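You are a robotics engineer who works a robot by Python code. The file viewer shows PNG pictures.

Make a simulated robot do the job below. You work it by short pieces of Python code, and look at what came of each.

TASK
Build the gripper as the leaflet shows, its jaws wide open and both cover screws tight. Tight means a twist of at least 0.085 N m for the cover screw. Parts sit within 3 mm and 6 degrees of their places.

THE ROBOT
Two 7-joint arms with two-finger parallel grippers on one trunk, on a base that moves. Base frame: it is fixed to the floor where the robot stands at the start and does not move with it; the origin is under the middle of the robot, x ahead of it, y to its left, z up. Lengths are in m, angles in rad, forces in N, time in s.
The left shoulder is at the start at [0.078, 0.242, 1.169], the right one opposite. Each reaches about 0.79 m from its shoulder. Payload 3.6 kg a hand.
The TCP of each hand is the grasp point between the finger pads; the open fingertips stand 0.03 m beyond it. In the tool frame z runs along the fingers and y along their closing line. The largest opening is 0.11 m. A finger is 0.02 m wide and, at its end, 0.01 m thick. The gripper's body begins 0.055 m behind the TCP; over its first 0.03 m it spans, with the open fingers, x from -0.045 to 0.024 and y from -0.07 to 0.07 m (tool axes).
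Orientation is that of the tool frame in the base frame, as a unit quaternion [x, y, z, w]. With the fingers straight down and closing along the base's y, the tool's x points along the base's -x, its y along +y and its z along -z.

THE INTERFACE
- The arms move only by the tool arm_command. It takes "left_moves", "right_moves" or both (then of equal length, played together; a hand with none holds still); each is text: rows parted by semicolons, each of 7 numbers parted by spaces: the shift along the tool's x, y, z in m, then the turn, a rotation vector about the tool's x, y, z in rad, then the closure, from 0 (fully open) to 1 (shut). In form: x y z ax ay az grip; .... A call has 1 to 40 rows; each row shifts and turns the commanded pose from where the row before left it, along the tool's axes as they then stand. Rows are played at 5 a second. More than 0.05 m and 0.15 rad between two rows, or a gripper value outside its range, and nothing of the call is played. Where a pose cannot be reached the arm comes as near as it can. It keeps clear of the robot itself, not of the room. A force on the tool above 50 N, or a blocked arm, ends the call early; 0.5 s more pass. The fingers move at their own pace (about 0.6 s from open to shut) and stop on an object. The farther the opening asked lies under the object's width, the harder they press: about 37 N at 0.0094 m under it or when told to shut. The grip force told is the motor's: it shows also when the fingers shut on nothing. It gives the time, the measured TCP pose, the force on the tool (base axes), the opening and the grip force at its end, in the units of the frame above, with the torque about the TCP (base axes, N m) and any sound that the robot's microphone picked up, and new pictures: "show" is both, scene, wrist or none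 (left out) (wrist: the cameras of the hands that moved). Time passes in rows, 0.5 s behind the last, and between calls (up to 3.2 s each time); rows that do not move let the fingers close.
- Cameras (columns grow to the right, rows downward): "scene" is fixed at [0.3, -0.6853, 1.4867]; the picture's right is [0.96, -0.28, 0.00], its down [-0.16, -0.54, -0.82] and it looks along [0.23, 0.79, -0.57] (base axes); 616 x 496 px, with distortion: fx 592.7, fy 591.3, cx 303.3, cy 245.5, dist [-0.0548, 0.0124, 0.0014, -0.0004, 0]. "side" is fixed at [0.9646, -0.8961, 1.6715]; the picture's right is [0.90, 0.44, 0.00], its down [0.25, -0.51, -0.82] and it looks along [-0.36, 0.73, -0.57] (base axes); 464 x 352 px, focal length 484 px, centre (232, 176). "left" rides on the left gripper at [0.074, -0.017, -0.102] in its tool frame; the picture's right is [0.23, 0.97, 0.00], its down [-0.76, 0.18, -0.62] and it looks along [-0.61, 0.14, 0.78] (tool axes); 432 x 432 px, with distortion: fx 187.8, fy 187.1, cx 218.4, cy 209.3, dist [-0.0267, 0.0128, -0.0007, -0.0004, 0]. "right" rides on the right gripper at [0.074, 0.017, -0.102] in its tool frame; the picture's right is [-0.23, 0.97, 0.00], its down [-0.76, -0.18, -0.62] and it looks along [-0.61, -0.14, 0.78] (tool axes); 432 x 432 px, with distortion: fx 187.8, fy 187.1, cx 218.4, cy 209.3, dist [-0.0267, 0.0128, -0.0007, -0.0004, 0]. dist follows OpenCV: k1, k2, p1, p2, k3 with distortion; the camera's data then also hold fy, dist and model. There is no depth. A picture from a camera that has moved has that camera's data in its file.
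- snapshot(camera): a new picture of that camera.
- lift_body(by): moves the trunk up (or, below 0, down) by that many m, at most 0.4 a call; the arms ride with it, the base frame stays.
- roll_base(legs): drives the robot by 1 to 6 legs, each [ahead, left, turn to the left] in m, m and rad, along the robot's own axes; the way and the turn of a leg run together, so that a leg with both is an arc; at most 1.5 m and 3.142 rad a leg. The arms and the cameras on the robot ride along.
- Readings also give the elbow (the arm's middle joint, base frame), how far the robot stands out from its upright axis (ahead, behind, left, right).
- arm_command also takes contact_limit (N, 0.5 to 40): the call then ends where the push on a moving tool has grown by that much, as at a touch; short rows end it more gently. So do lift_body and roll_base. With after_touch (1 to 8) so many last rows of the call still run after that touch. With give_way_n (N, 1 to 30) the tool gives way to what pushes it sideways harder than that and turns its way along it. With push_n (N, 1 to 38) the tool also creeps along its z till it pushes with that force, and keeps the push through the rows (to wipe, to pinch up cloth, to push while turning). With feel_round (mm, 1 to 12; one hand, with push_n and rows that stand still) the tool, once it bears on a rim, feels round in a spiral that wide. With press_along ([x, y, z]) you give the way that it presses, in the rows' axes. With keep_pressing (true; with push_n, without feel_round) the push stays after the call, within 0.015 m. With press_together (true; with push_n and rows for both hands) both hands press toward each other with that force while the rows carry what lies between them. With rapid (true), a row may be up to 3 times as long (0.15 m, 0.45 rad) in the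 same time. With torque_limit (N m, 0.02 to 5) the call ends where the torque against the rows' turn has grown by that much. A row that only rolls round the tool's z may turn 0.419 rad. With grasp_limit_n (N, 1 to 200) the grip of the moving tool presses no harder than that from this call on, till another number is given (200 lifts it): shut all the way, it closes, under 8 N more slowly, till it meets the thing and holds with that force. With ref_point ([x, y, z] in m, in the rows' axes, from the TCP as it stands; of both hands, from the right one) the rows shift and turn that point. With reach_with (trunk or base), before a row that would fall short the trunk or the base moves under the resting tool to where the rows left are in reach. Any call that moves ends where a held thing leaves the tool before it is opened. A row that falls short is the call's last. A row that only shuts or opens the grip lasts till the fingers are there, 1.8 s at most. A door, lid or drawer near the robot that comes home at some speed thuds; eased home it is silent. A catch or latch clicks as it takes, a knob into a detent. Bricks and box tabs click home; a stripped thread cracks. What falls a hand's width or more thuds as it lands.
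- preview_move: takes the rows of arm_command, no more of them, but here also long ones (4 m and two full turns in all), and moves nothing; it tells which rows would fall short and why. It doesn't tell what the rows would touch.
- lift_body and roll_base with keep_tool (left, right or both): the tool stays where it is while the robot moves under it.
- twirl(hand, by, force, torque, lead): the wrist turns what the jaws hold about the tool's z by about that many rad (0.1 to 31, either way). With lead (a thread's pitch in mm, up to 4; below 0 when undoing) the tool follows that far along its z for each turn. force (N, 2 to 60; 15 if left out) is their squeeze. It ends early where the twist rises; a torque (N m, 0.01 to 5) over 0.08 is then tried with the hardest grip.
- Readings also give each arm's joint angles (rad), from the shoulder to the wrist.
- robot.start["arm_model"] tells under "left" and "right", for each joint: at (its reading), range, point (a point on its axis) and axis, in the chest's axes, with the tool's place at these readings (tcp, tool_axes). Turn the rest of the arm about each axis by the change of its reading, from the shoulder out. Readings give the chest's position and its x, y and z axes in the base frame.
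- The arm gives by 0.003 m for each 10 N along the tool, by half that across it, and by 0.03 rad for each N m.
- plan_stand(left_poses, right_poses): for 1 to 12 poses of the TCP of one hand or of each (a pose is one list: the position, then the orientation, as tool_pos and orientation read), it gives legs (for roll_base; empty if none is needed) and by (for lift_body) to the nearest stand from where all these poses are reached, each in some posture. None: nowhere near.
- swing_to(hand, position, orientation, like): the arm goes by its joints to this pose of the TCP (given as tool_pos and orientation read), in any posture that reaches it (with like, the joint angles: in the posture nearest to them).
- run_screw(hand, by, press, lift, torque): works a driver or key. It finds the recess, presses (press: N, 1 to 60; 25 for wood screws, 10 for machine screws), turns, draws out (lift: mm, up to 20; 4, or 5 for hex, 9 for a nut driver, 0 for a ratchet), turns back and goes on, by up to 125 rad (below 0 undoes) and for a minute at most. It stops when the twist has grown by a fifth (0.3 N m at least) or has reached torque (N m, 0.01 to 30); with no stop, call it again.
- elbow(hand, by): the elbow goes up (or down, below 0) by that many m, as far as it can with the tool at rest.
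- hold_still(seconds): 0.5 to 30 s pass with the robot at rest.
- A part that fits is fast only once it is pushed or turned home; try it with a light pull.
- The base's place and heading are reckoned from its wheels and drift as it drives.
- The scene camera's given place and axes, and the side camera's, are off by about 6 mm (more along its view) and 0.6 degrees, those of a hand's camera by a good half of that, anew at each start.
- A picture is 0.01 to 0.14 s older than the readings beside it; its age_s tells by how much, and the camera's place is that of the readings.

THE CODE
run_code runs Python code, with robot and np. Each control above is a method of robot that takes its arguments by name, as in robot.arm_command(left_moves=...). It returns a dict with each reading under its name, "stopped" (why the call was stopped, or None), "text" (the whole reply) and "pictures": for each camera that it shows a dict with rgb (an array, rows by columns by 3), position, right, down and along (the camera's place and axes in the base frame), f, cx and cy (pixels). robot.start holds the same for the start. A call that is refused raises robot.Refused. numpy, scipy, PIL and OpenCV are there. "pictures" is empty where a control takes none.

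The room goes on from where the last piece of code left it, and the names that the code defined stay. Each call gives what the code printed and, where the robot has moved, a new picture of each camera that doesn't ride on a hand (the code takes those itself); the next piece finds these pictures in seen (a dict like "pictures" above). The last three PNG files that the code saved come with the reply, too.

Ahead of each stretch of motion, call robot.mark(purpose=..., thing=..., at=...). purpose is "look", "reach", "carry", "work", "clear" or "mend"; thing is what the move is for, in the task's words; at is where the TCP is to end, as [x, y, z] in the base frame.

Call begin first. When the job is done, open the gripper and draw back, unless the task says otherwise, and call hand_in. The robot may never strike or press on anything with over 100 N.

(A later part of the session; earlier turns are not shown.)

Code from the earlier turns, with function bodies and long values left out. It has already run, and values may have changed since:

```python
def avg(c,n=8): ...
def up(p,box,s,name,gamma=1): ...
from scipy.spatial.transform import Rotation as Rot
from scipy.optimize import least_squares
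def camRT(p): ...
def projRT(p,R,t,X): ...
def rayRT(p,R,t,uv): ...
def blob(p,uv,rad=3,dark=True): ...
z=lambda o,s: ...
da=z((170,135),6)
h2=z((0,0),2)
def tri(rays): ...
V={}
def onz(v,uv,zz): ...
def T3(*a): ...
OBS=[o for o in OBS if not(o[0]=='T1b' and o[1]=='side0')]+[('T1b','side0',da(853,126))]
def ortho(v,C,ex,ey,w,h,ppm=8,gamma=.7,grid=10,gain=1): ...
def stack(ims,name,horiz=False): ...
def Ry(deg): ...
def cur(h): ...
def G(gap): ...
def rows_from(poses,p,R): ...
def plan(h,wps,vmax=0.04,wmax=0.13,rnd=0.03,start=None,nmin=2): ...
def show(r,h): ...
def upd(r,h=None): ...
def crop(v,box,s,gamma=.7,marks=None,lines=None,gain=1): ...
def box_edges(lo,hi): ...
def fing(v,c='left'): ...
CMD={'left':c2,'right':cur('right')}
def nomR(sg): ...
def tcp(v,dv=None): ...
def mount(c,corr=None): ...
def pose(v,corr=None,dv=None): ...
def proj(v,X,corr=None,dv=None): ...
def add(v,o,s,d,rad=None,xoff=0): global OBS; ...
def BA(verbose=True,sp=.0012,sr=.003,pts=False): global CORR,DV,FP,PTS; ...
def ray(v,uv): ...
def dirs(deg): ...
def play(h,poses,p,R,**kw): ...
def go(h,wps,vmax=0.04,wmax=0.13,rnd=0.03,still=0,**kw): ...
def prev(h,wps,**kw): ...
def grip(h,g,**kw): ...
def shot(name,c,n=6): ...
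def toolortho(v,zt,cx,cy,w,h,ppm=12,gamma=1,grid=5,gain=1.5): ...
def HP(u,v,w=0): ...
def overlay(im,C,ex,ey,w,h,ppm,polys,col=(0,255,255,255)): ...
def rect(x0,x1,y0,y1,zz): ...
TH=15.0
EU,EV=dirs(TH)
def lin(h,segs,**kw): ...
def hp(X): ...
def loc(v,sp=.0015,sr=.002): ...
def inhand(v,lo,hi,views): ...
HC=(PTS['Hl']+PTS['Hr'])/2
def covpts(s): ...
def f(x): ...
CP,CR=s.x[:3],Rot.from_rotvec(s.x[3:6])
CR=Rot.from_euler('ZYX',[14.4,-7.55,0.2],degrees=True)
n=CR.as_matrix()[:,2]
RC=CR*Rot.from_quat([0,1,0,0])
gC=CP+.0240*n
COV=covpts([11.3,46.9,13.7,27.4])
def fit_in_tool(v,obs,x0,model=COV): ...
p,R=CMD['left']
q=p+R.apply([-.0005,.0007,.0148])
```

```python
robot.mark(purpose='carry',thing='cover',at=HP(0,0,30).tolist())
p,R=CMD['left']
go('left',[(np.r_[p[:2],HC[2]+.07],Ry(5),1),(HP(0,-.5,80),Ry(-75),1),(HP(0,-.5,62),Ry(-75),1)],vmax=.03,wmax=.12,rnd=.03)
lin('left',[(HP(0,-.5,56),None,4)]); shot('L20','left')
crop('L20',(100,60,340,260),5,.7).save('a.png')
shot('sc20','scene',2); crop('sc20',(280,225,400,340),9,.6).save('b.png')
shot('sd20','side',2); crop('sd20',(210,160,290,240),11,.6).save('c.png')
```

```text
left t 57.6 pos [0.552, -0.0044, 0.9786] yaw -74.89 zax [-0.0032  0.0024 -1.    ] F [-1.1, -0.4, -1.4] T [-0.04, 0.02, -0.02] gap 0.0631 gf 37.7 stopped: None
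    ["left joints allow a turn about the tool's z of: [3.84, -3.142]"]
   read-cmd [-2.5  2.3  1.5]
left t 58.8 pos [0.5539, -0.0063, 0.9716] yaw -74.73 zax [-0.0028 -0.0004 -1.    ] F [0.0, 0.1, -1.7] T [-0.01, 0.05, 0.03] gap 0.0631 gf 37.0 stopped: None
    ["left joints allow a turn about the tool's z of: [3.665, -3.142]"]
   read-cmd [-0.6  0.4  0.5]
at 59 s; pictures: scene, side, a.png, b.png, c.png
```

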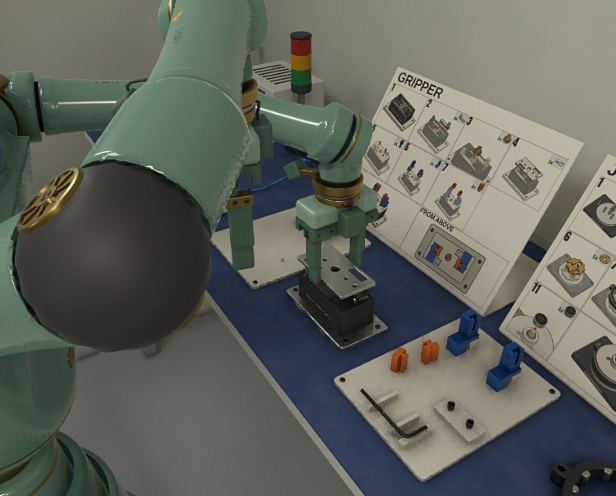

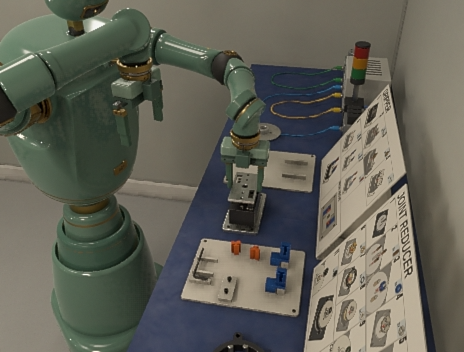

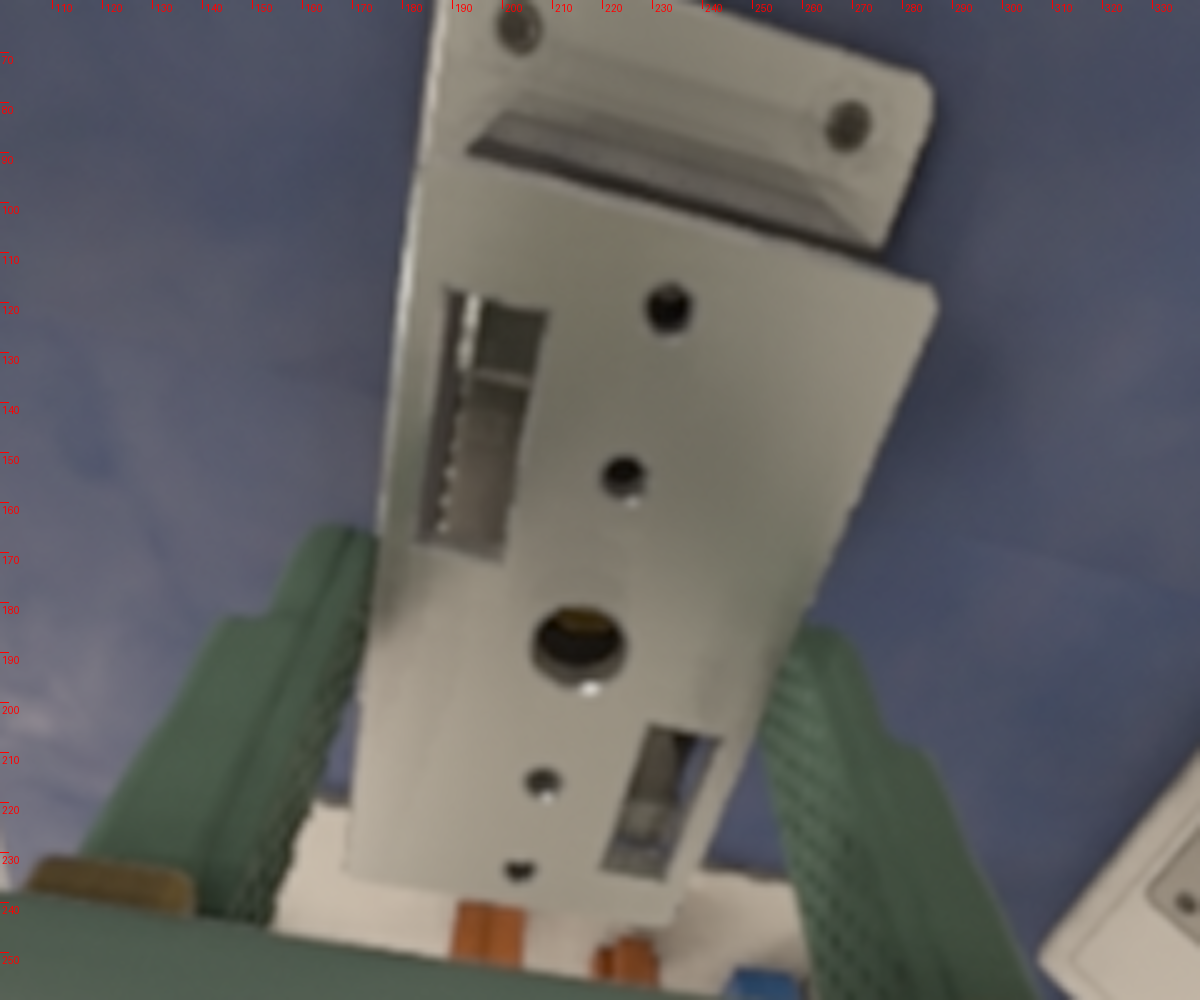

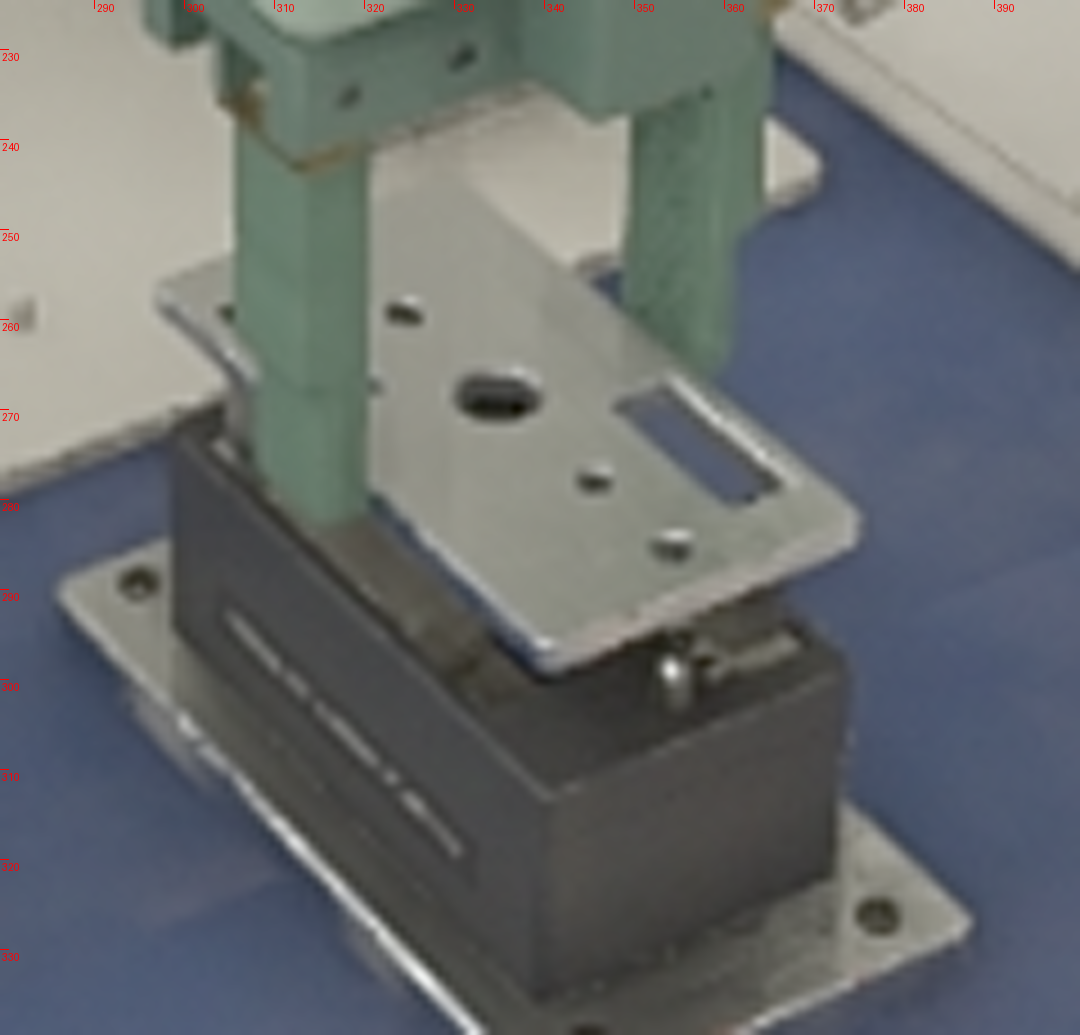

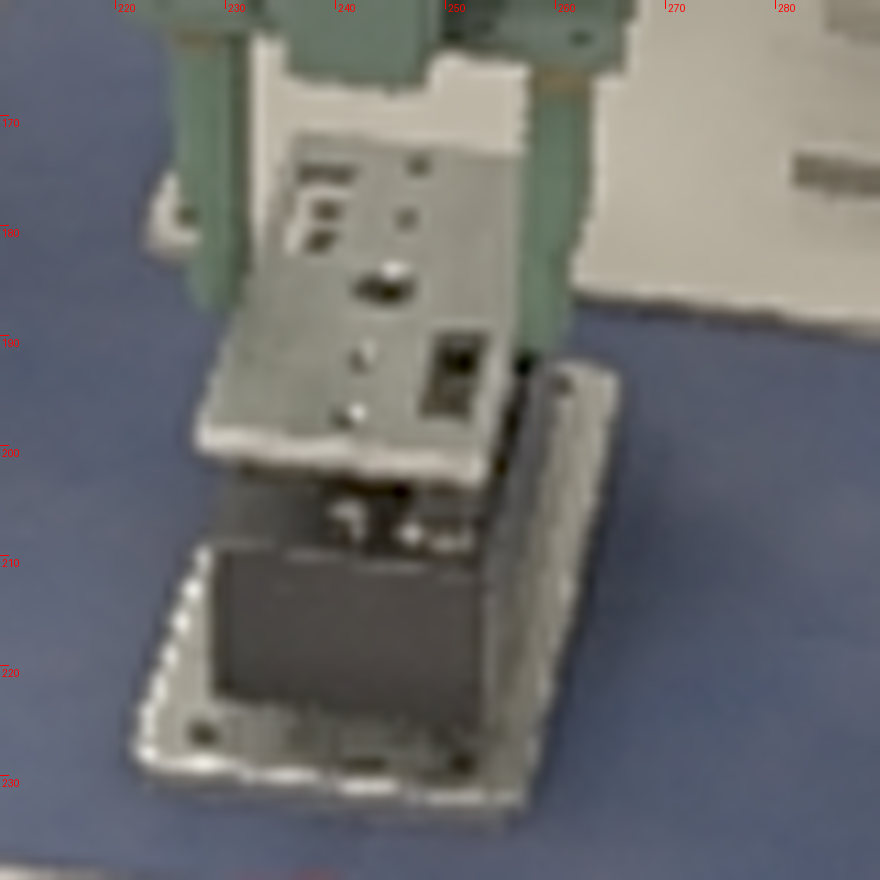

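```python
add('L20',(100,60),5,{'Bnl':(519,29),'Bfl':(848,126)},6)
loc('L20'); print(hp(CMD['left'][0]))
px=lambda o,s,d:[(n,np.array([o[0]+a/s-.5,o[1]+b/s-.5])) for n,(a,b) in d.items()]
ob=px((100,60),5,{'C1':(669,311),'C2':(624,479),'C3':(579,648),'C4':(543,785),'C5':(519,873),'S1d':(445,286),'S1a':(552,311),'S1b':(501,565),'S1c':(415,542),'S2d':(649,722),'S2a':(723,738),'S2b':(665,882),'S2c':(599,869)})
x=fit_in_tool('L20',ob,np.r_[0,0,.024,0,0,0])
obs_sc=px((280,225),9,{'C2':(404,311),'C3':(498,394),'C4':(595,479),'C5':(672,546),'S2d':(612,406)})
obs_sc=obs_sc[:4]
def fitcov(obl):
    def f(x):
        R=Rot.from_rotvec(x[3:])*Rot.from_euler('z',TH-90,degrees=True)
        return np.concatenate([(proj(v,x[:3]+R.apply(np.array(COV[n])/1000))[0]-uv)/.3 for v,o in obl for n,uv in o]+[x[3:5]/.01])
    s=least_squares(f,np.r_[HP(0,0,32),0,0,0],loss='soft_l1',x_scale=.001); w=np.degrees(s.x[3:])
    print('cover in housing',hp(s.x[:3]).round(2),'rot u,v,z',round(w@EU,2),round(w@EV,2),round(w[2],2),'rms',np.sqrt(np.mean(s.fun**2))*.3); return s.x
fitcov([('L20',ob)]); x=fitcov([('L20',ob),('sc20',obs_sc)])
stack([ortho('L20',HP(0,0,21),EU,EV,140,76,10,.7,5),ortho('L20',HP(0,0,32),EU,EV,140,76,10,.7,5)],'a.png')
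```

```text
L20 dv [-1.18  0.66 -0.89 -0.    0.19  1.13] res [[-0.0, 0.2], [-0.0, -0.3]] tcp(h) [-0.94 -1.47 55.11]
[-0.  -0.5 56. ]
in tool mm [-0.6   0.16 25.13] deg [-0.26 -0.96 -0.14] rms 0.40652312981652505
cover in housing [-0.49 -1.34 30.26] rot u,v,z 0.18 -0.58 0.18 rms 0.4047362614228726
cover in housing [-1.   -1.39 31.38] rot u,v,z -0.11 -0.11 0.3 rms 0.43478337037549547
at 59 s; pictures: a.png
```

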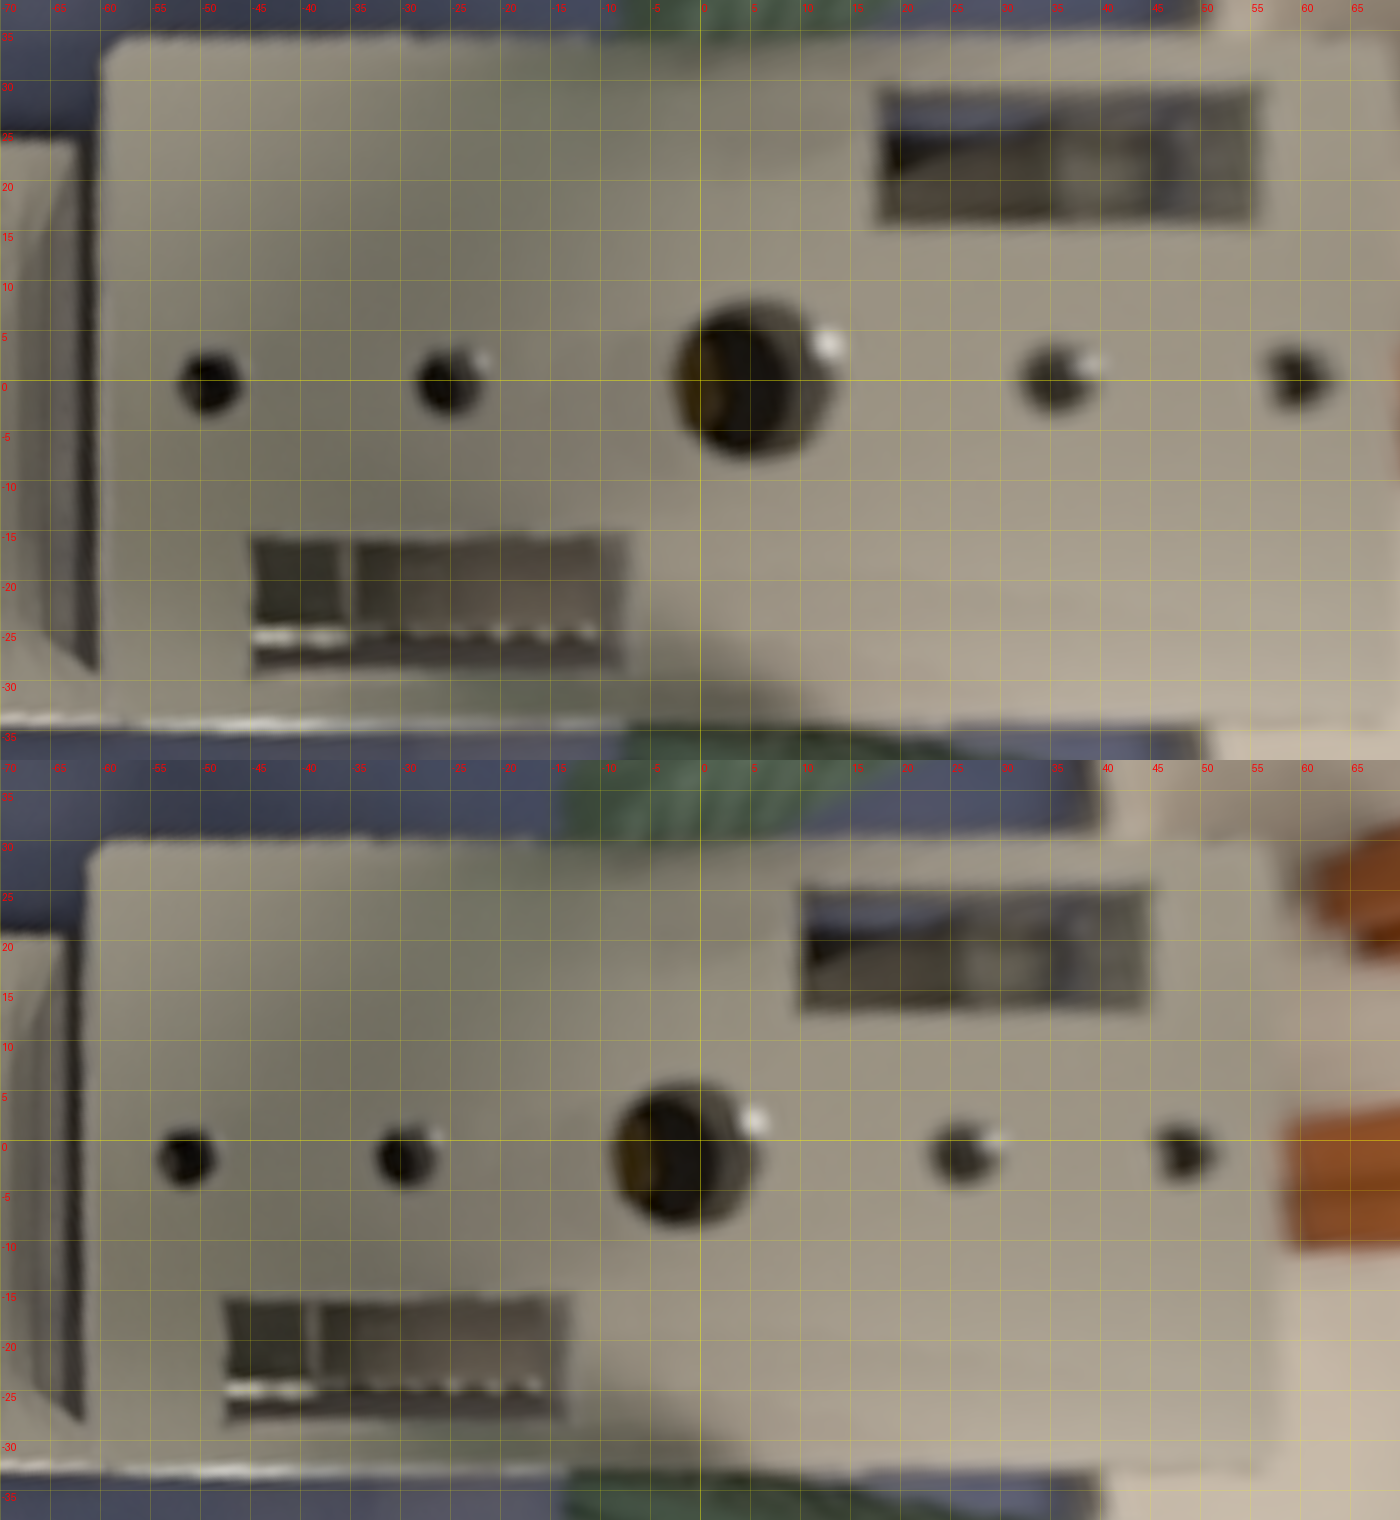

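```python
p,R=CMD['left']; q=p+.0007*EU+.0011*EV; R2=Rot.from_euler('z',-.2,degrees=True)*R
r=lin('left',[(q-[0,0,.002],R2,2),(q-[0,0,.027],None,22)],contact_limit=6)
print(hp(cur('left')[0]))
shot('L21','left'); crop('L21',(100,60,340,260),5,.7).save('a.png')
shot('sc21','scene',2); crop('sc21',(280,225,400,340),9,.6).save('b.png')
```

```text
left t 63.7 pos [0.5559, -0.0071, 0.9525] yaw -75.30 zax [-0.0044  0.0009 -1.    ] F [-0.9, 1.5, -1.3] T [0.01, 0.04, 0.06] gap 0.0631 gf 37.0 stopped: stopped in row 22 (left hand): the force on the tool changed by as much as was asked; the commanded pose now lies on the row's line, as far along as the tool got
    ["left joints allow a turn about the tool's z of: [3.665, -3.142]", "stopped in row 22 (left hand): the force on the tool changed by as much as was asked; the commanded pose now lies on the row's line, as far along as the tool got"]
   read-cmd [ 0.2 -0.   8.4]
[ 0.7948  0.786  37.4123]
at 64 s; pictures: scene, side, a.png, b.png
```

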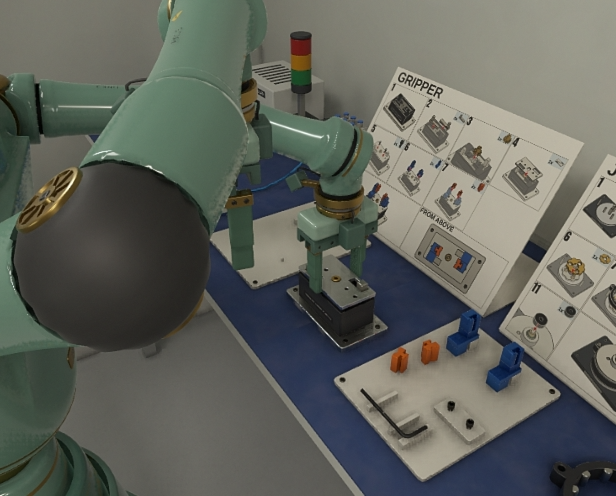

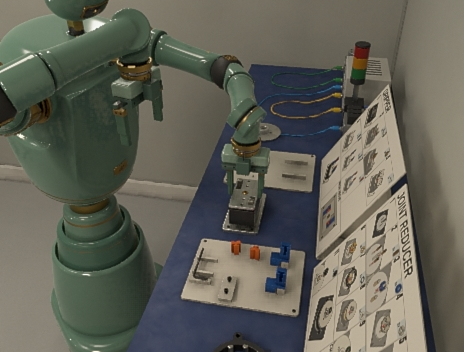

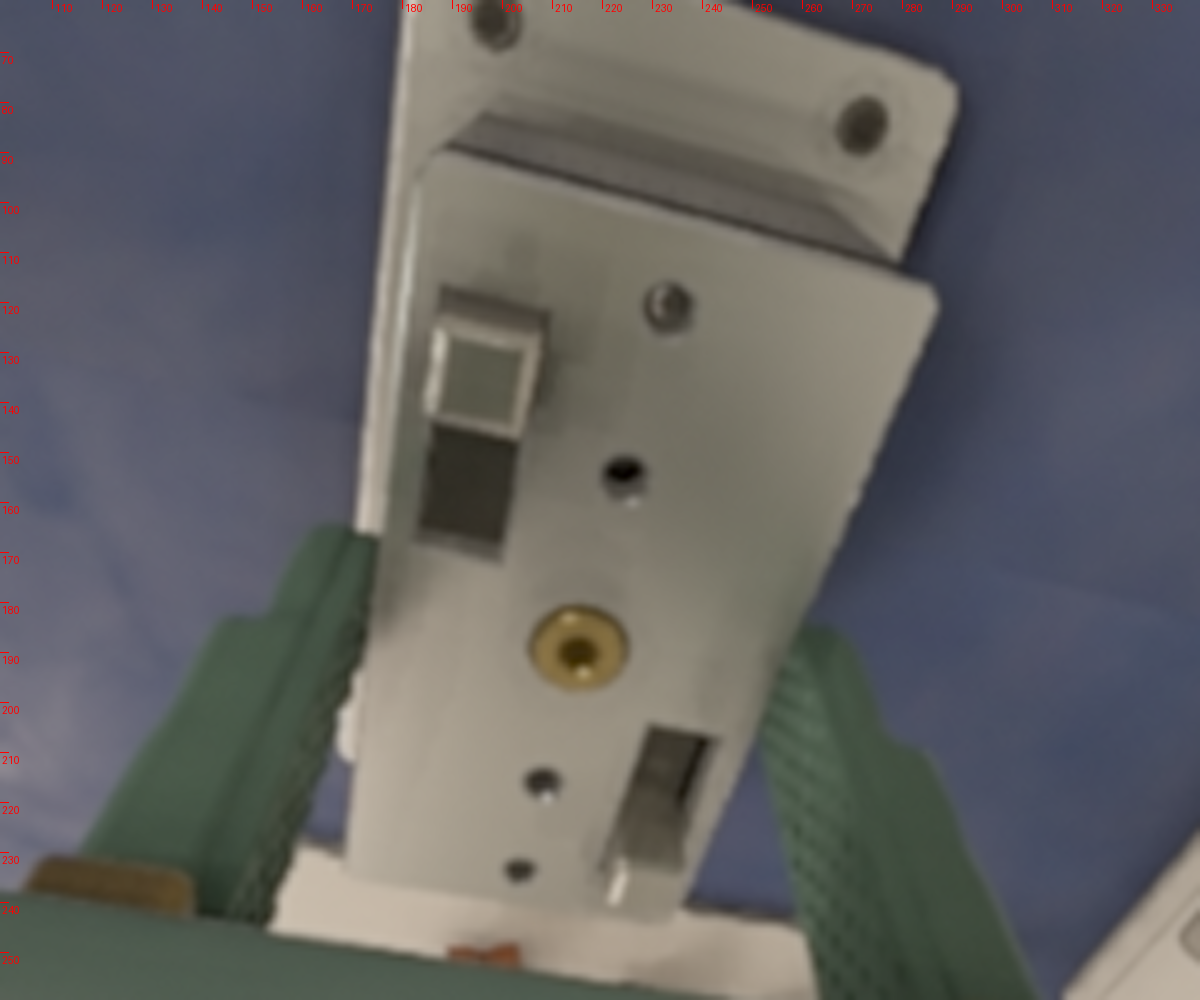

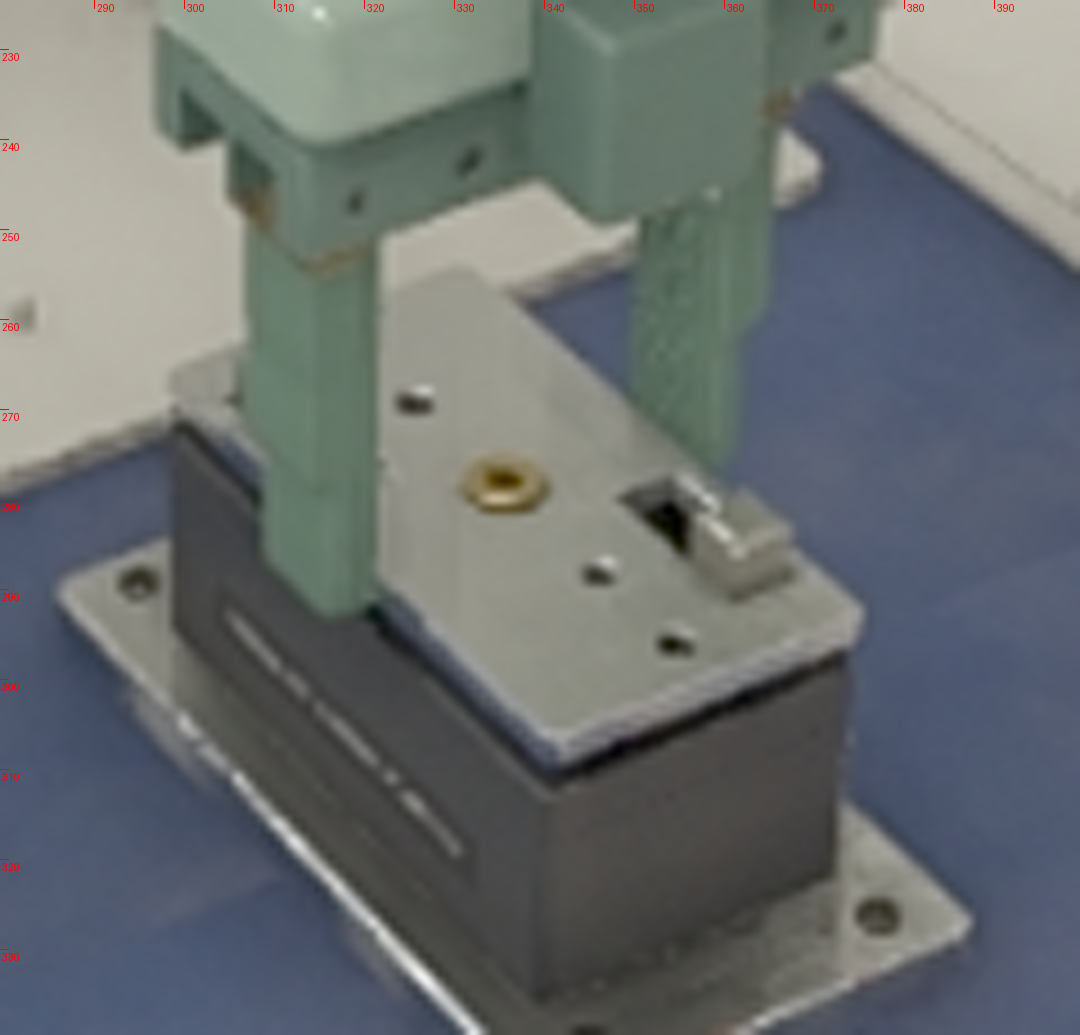

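```python
CMD['left']=(np.array([*CMD['left'][0][:2],HC[2]+.0365]),CMD['left'][1]); V['L21']['cmd']=CMD['left']
add('L21',(100,60),5,{'Bfl':(862,125)},6.5); add('L21',(100,60),5,{'Bnl':(497,21)},6.5)
loc('L21'); print(hp(CMD['left'][0]))
ob=px((100,60),5,{'C1':(669,309),'C2':(624,478),'C3':(579,648),'C4':(543,785),'C5':(519,872),'S1d':(441,284),'S1a':(552,311),'S1b':(501,565),'S1c':(415,542),'S2d':(649,722),'S2a':(721,738)})
obs_sc=px((280,225),9,{'C2':(416,400),'C3':(504,483),'C4':(600,570),'C5':(677,641)})
fitcov([('L21',ob)]); x=fitcov([('L21',ob),('sc21',obs_sc)])
stack([ortho('L21',HP(0,0,12.5),EU,EV,140,76,10,.7,5)],'a.png')
```

```text
L21 dv [-0.22  0.79 -1.   -0.01  0.03  0.29] res [[-0.0, -0.1], [0.0, 0.0]] tcp(h) [-0.12  0.59 35.5 ]
[ 0.7  0.6 36.5]
cover in housing [-0.02  0.57 11.37] rot u,v,z 0.2 -0.47 0.04 rms 0.42852386705936074
cover in housing [-0.38  0.56 12.06] rot u,v,z 0.09 -0.14 0.07 rms 0.41443125103206907
at 64 s; pictures: a.png
```

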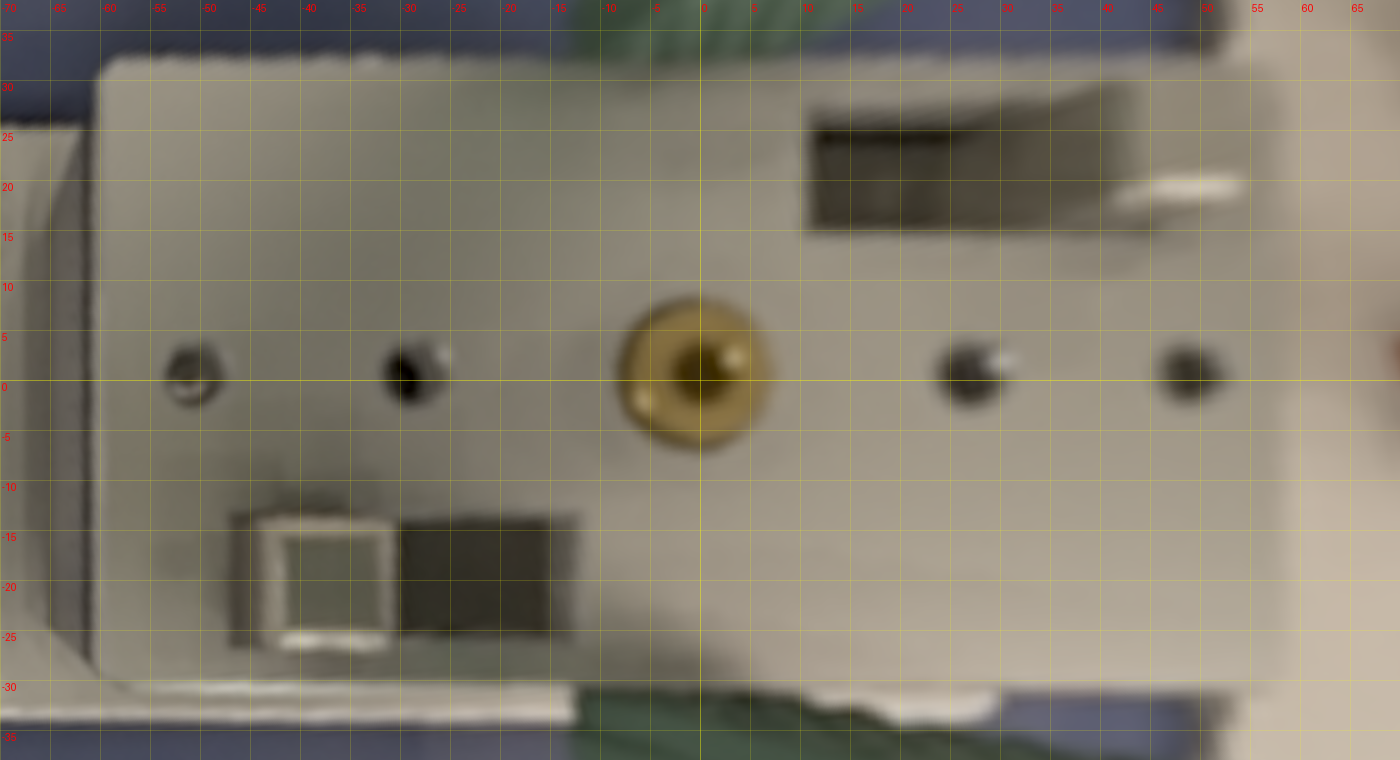

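```python
p,R=CMD['left']; q=p-.0005*EU-.0006*EV
r=lin('left',[(q,None,1),(q-[0,0,.008],None,10)],contact_limit=8)
print(hp(cur('left')[0]))
shot('L22','left'); crop('L22',(100,60,340,260),5,.7).save('a.png')
shot('sc22','scene',2); crop('sc22',(280,225,400,340),9,.6).save('b.png')
```

```text
left t 66.5 pos [0.5539, -0.0064, 0.9459] yaw -75.30 zax [ 0.0024  0.0032 -1.    ] F [2.0, -1.4, -1.5] T [0.02, -0.05, -0.01] gap 0.0631 gf 36.5 stopped: stopped in row 11 (left hand): the force on the tool changed by as much as was asked; the commanded pose now lies on the row's line, as far along as the tool got
    ["left joints allow a turn about the tool's z of: [3.665, -3.142]", "stopped in row 11 (left hand): the force on the tool changed by as much as was asked; the commanded pose now lies on the row's line, as far along as the tool got"]
   read-cmd [-1.1  0.3  2.3]
[-0.399  -0.9647 30.8123]
at 66 s; pictures: scene, side, a.png, b.png
```

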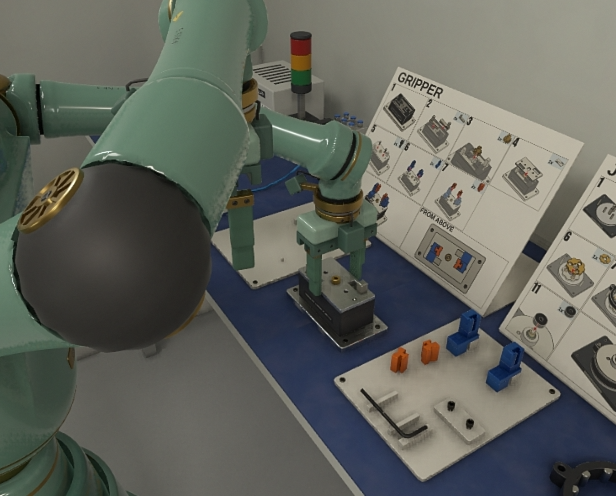

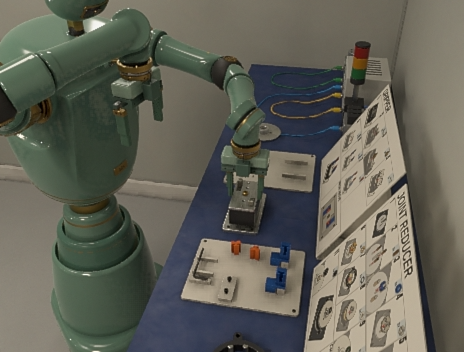

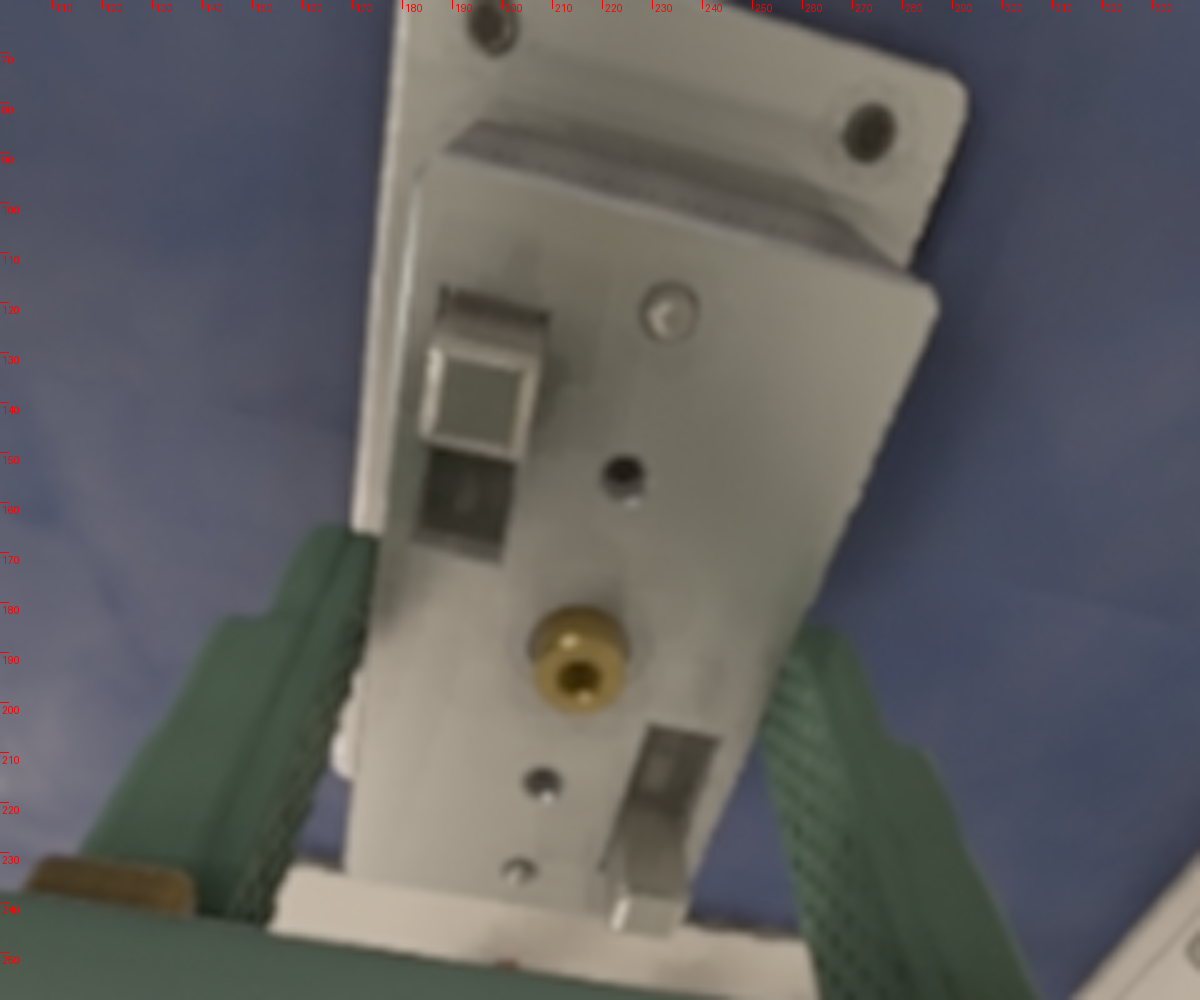

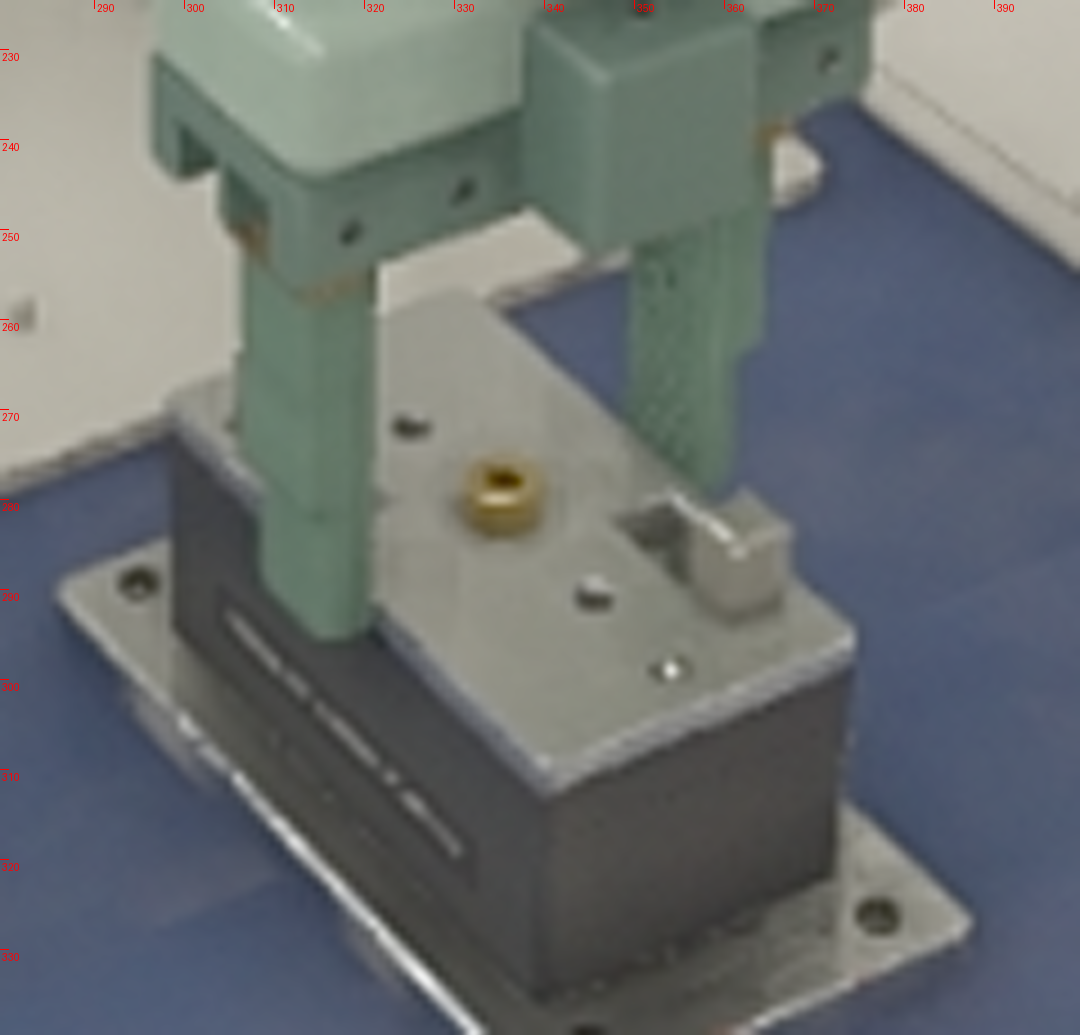

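```python
CMD['left']=(np.array([*CMD['left'][0][:2],HC[2]+.030]),CMD['left'][1])
robot.mark(purpose='clear',thing='cover',at=[.46,.24,1.08])
grip('left',G(.078))
p,R=CMD['left']
go('left',[(p+[0,0,.06],R,G(.082)),([.46,.24,1.08],Ry(-40),G(.095))],vmax=.045,rnd=.04)
shot('sc23','scene',4); shot('sd23','side',4); shot('L23','left')
crop('sc23',(280,235,390,340),9,.6).save('a.png')
crop('sc23',(380,300,535,405),9,.7).save('b.png')
crop('sc23',(350,380,500,460),9,.8).save('c.png')
```

```text
left t 67.1 pos [0.5534, -0.0054, 0.947] yaw -75.30 zax [ 0.0024  0.0032 -1.    ] F [0.1, 0.0, 0.5] T [0.0, -0.02, 0.03] gap 0.078 gf 0.1 stopped: None
    ["left joints allow a turn about the tool's z of: [3.665, -3.142]"]
   read-cmd [-1.6  1.3  1.9]
left t 69.8 pos [0.4559, 0.2401, 1.0824] yaw -39.77 zax [-0.002  -0.0056 -1.    ] F [0.8, 0.0, 1.7] T [0.0, -0.01, -0.03] gap 0.0955 gf 0.0 stopped: None
    ["left joints allow a turn about the tool's z of: [4.538, -2.443]"]
   read-cmd [-4.1  0.1  2.4]
at 70 s; pictures: scene, side, a.png, b.png, c.png
```

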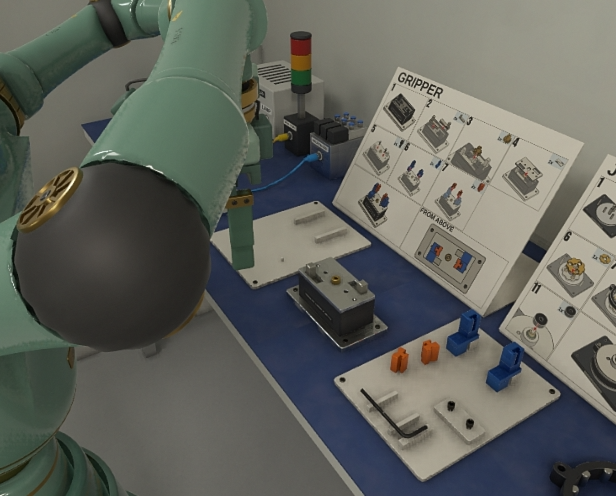

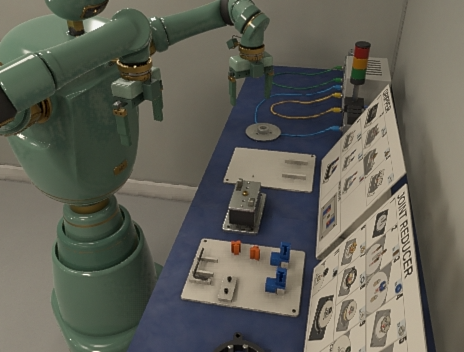

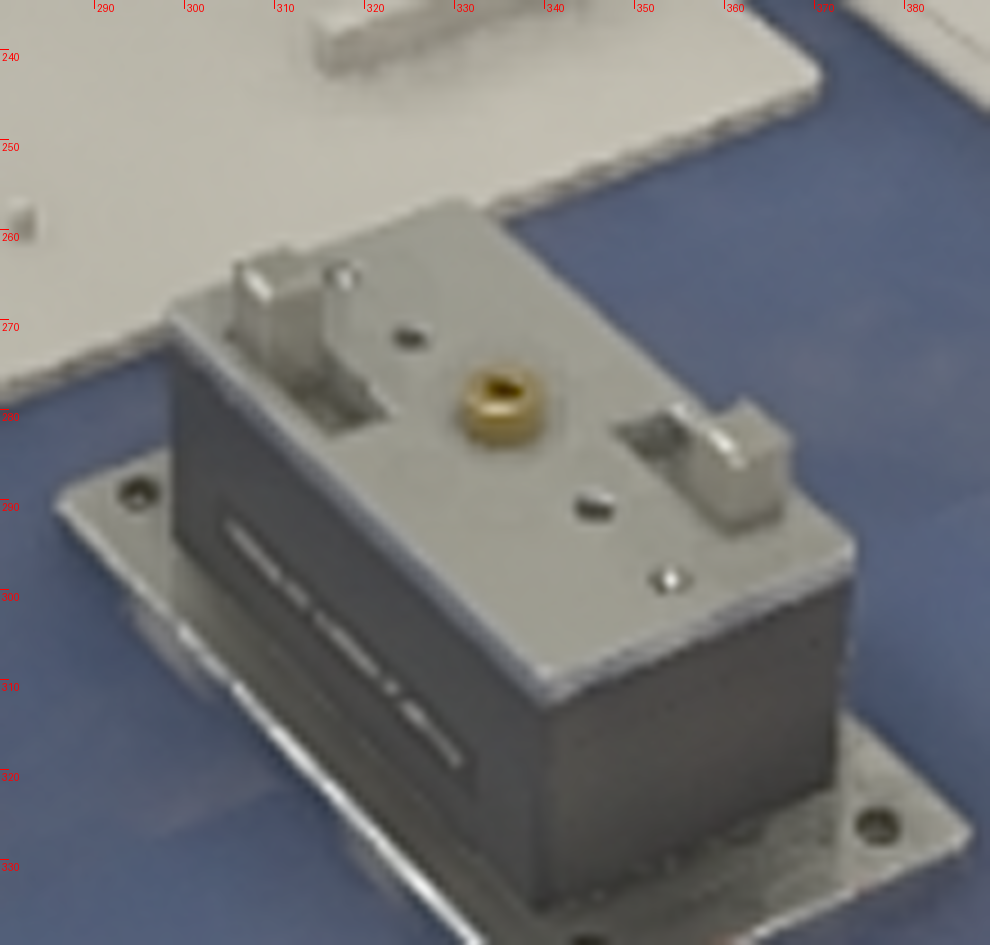

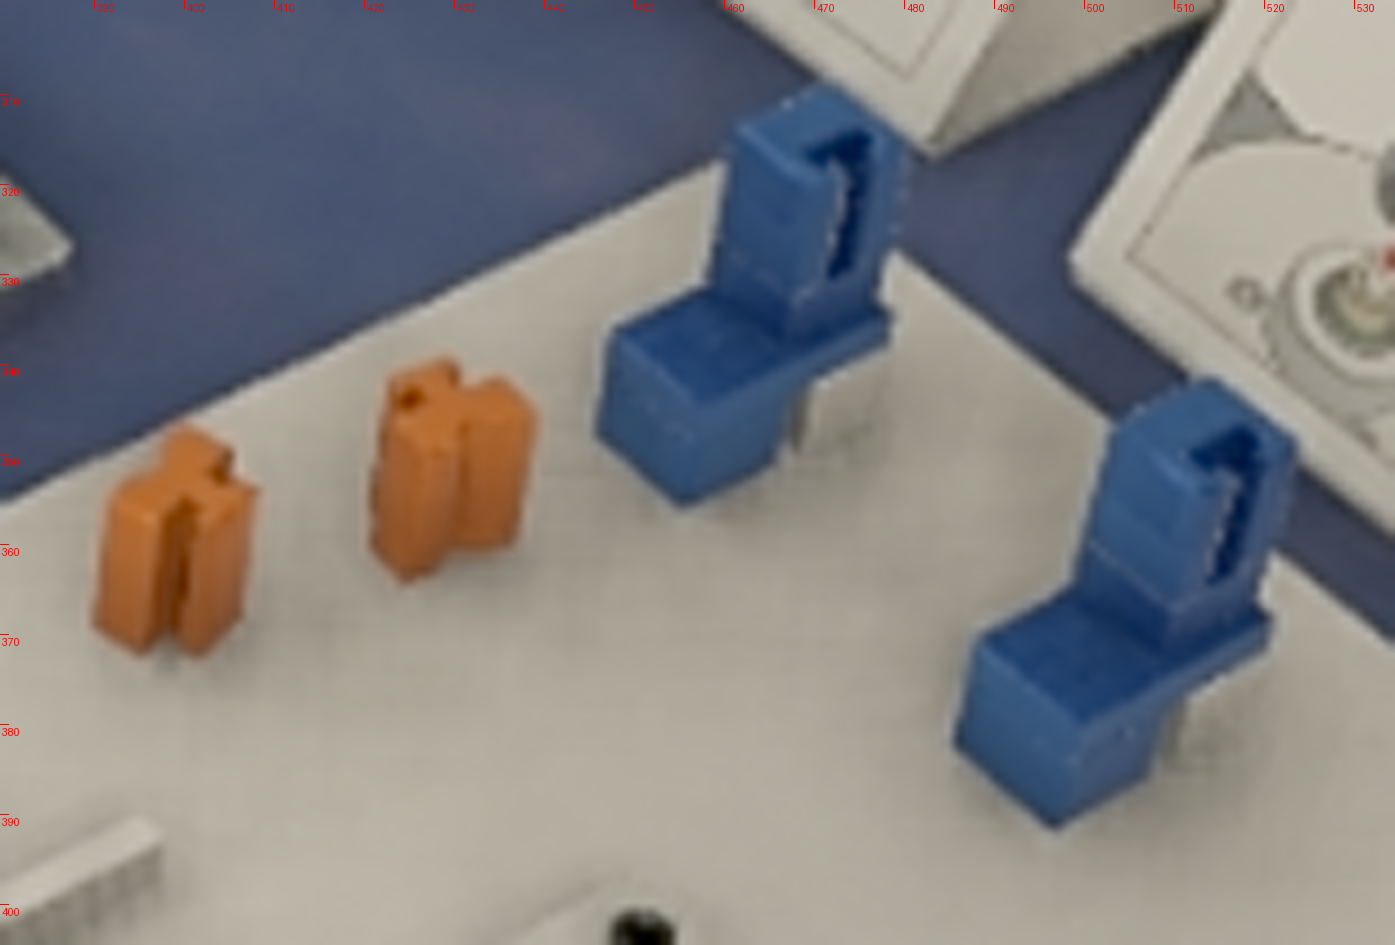

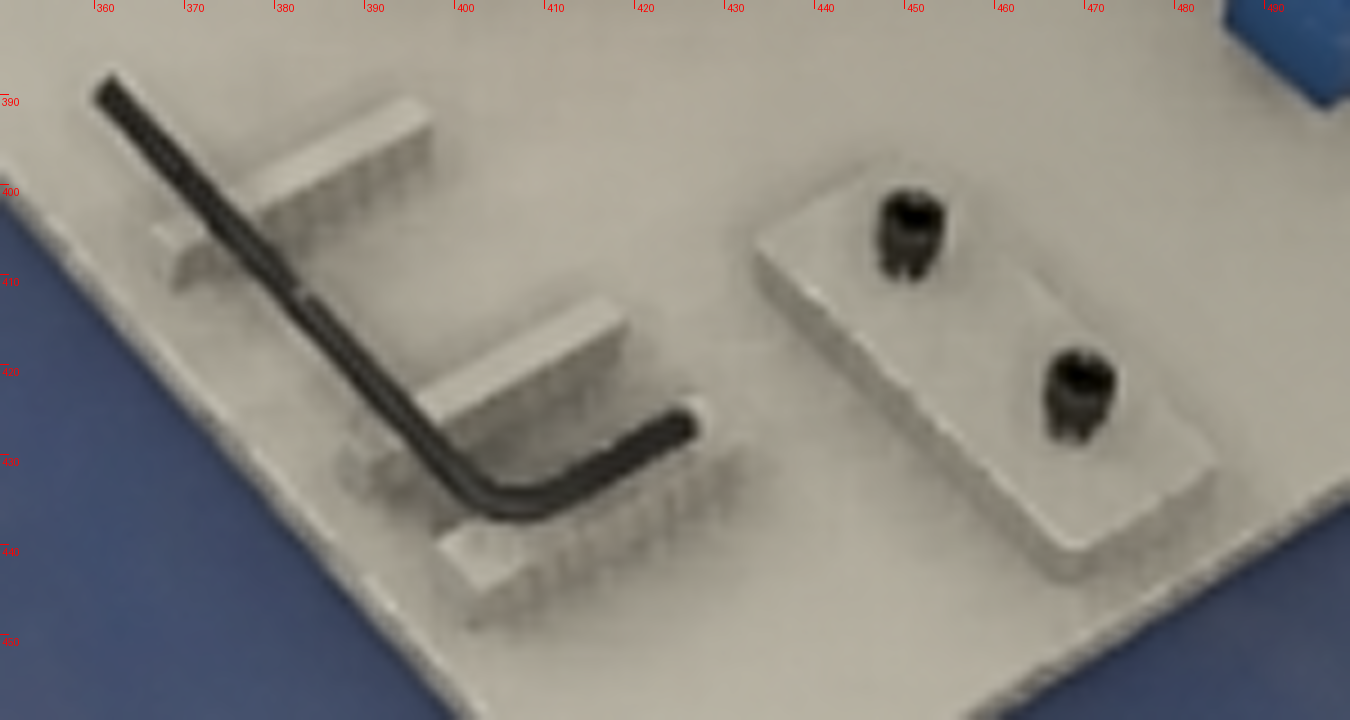

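```python
s9=z((350,380),9); j9=z((380,300),9)
crop('sd23',(178,232,310,322),10,.8).save('a.png')
crop('right0',(170,160,280,245),10,.8).save('b.png')
print(T3(('sc23',s9(912,213)),('sd23',da(356,857)),('right0',h2(417,435))))
print(T3(('sc23',s9(1080,371)),('sd23',da(336,928)),('right0',h2(397,444))))
print('jaw1 top',T3(('sc23',j9(820,132)),('sd23',da(694,655))))
print('jaw2 top',T3(('sc23',j9(1203,430)),('sd23',da(671,808))))
print('pad1',T3(('sc23',j9(185,475)),('sd23',da(397,645))))
print('pad2',T3(('sc23',j9(450,395)),('sd23',da(511,678))))
```

```text
(array([ 0.6289, -0.2476,  0.8832]), [1.6, 0.2, 1.5])
(array([ 0.6379, -0.2798,  0.883 ]), [1.6, 1.0, 1.1])
jaw1 top (array([ 0.7148, -0.1374,  0.9235]), [0.6, 0.6])
jaw2 top (array([ 0.7354, -0.2143,  0.9238]), [1.0, 1.0])
pad1 (array([ 0.5998, -0.1533,  0.8962]), [0.4, 0.4])
pad2 (array([ 0.6468, -0.1501,  0.8959]), [0.2, 0.2])
at 70 s; pictures: a.png, b.png
```

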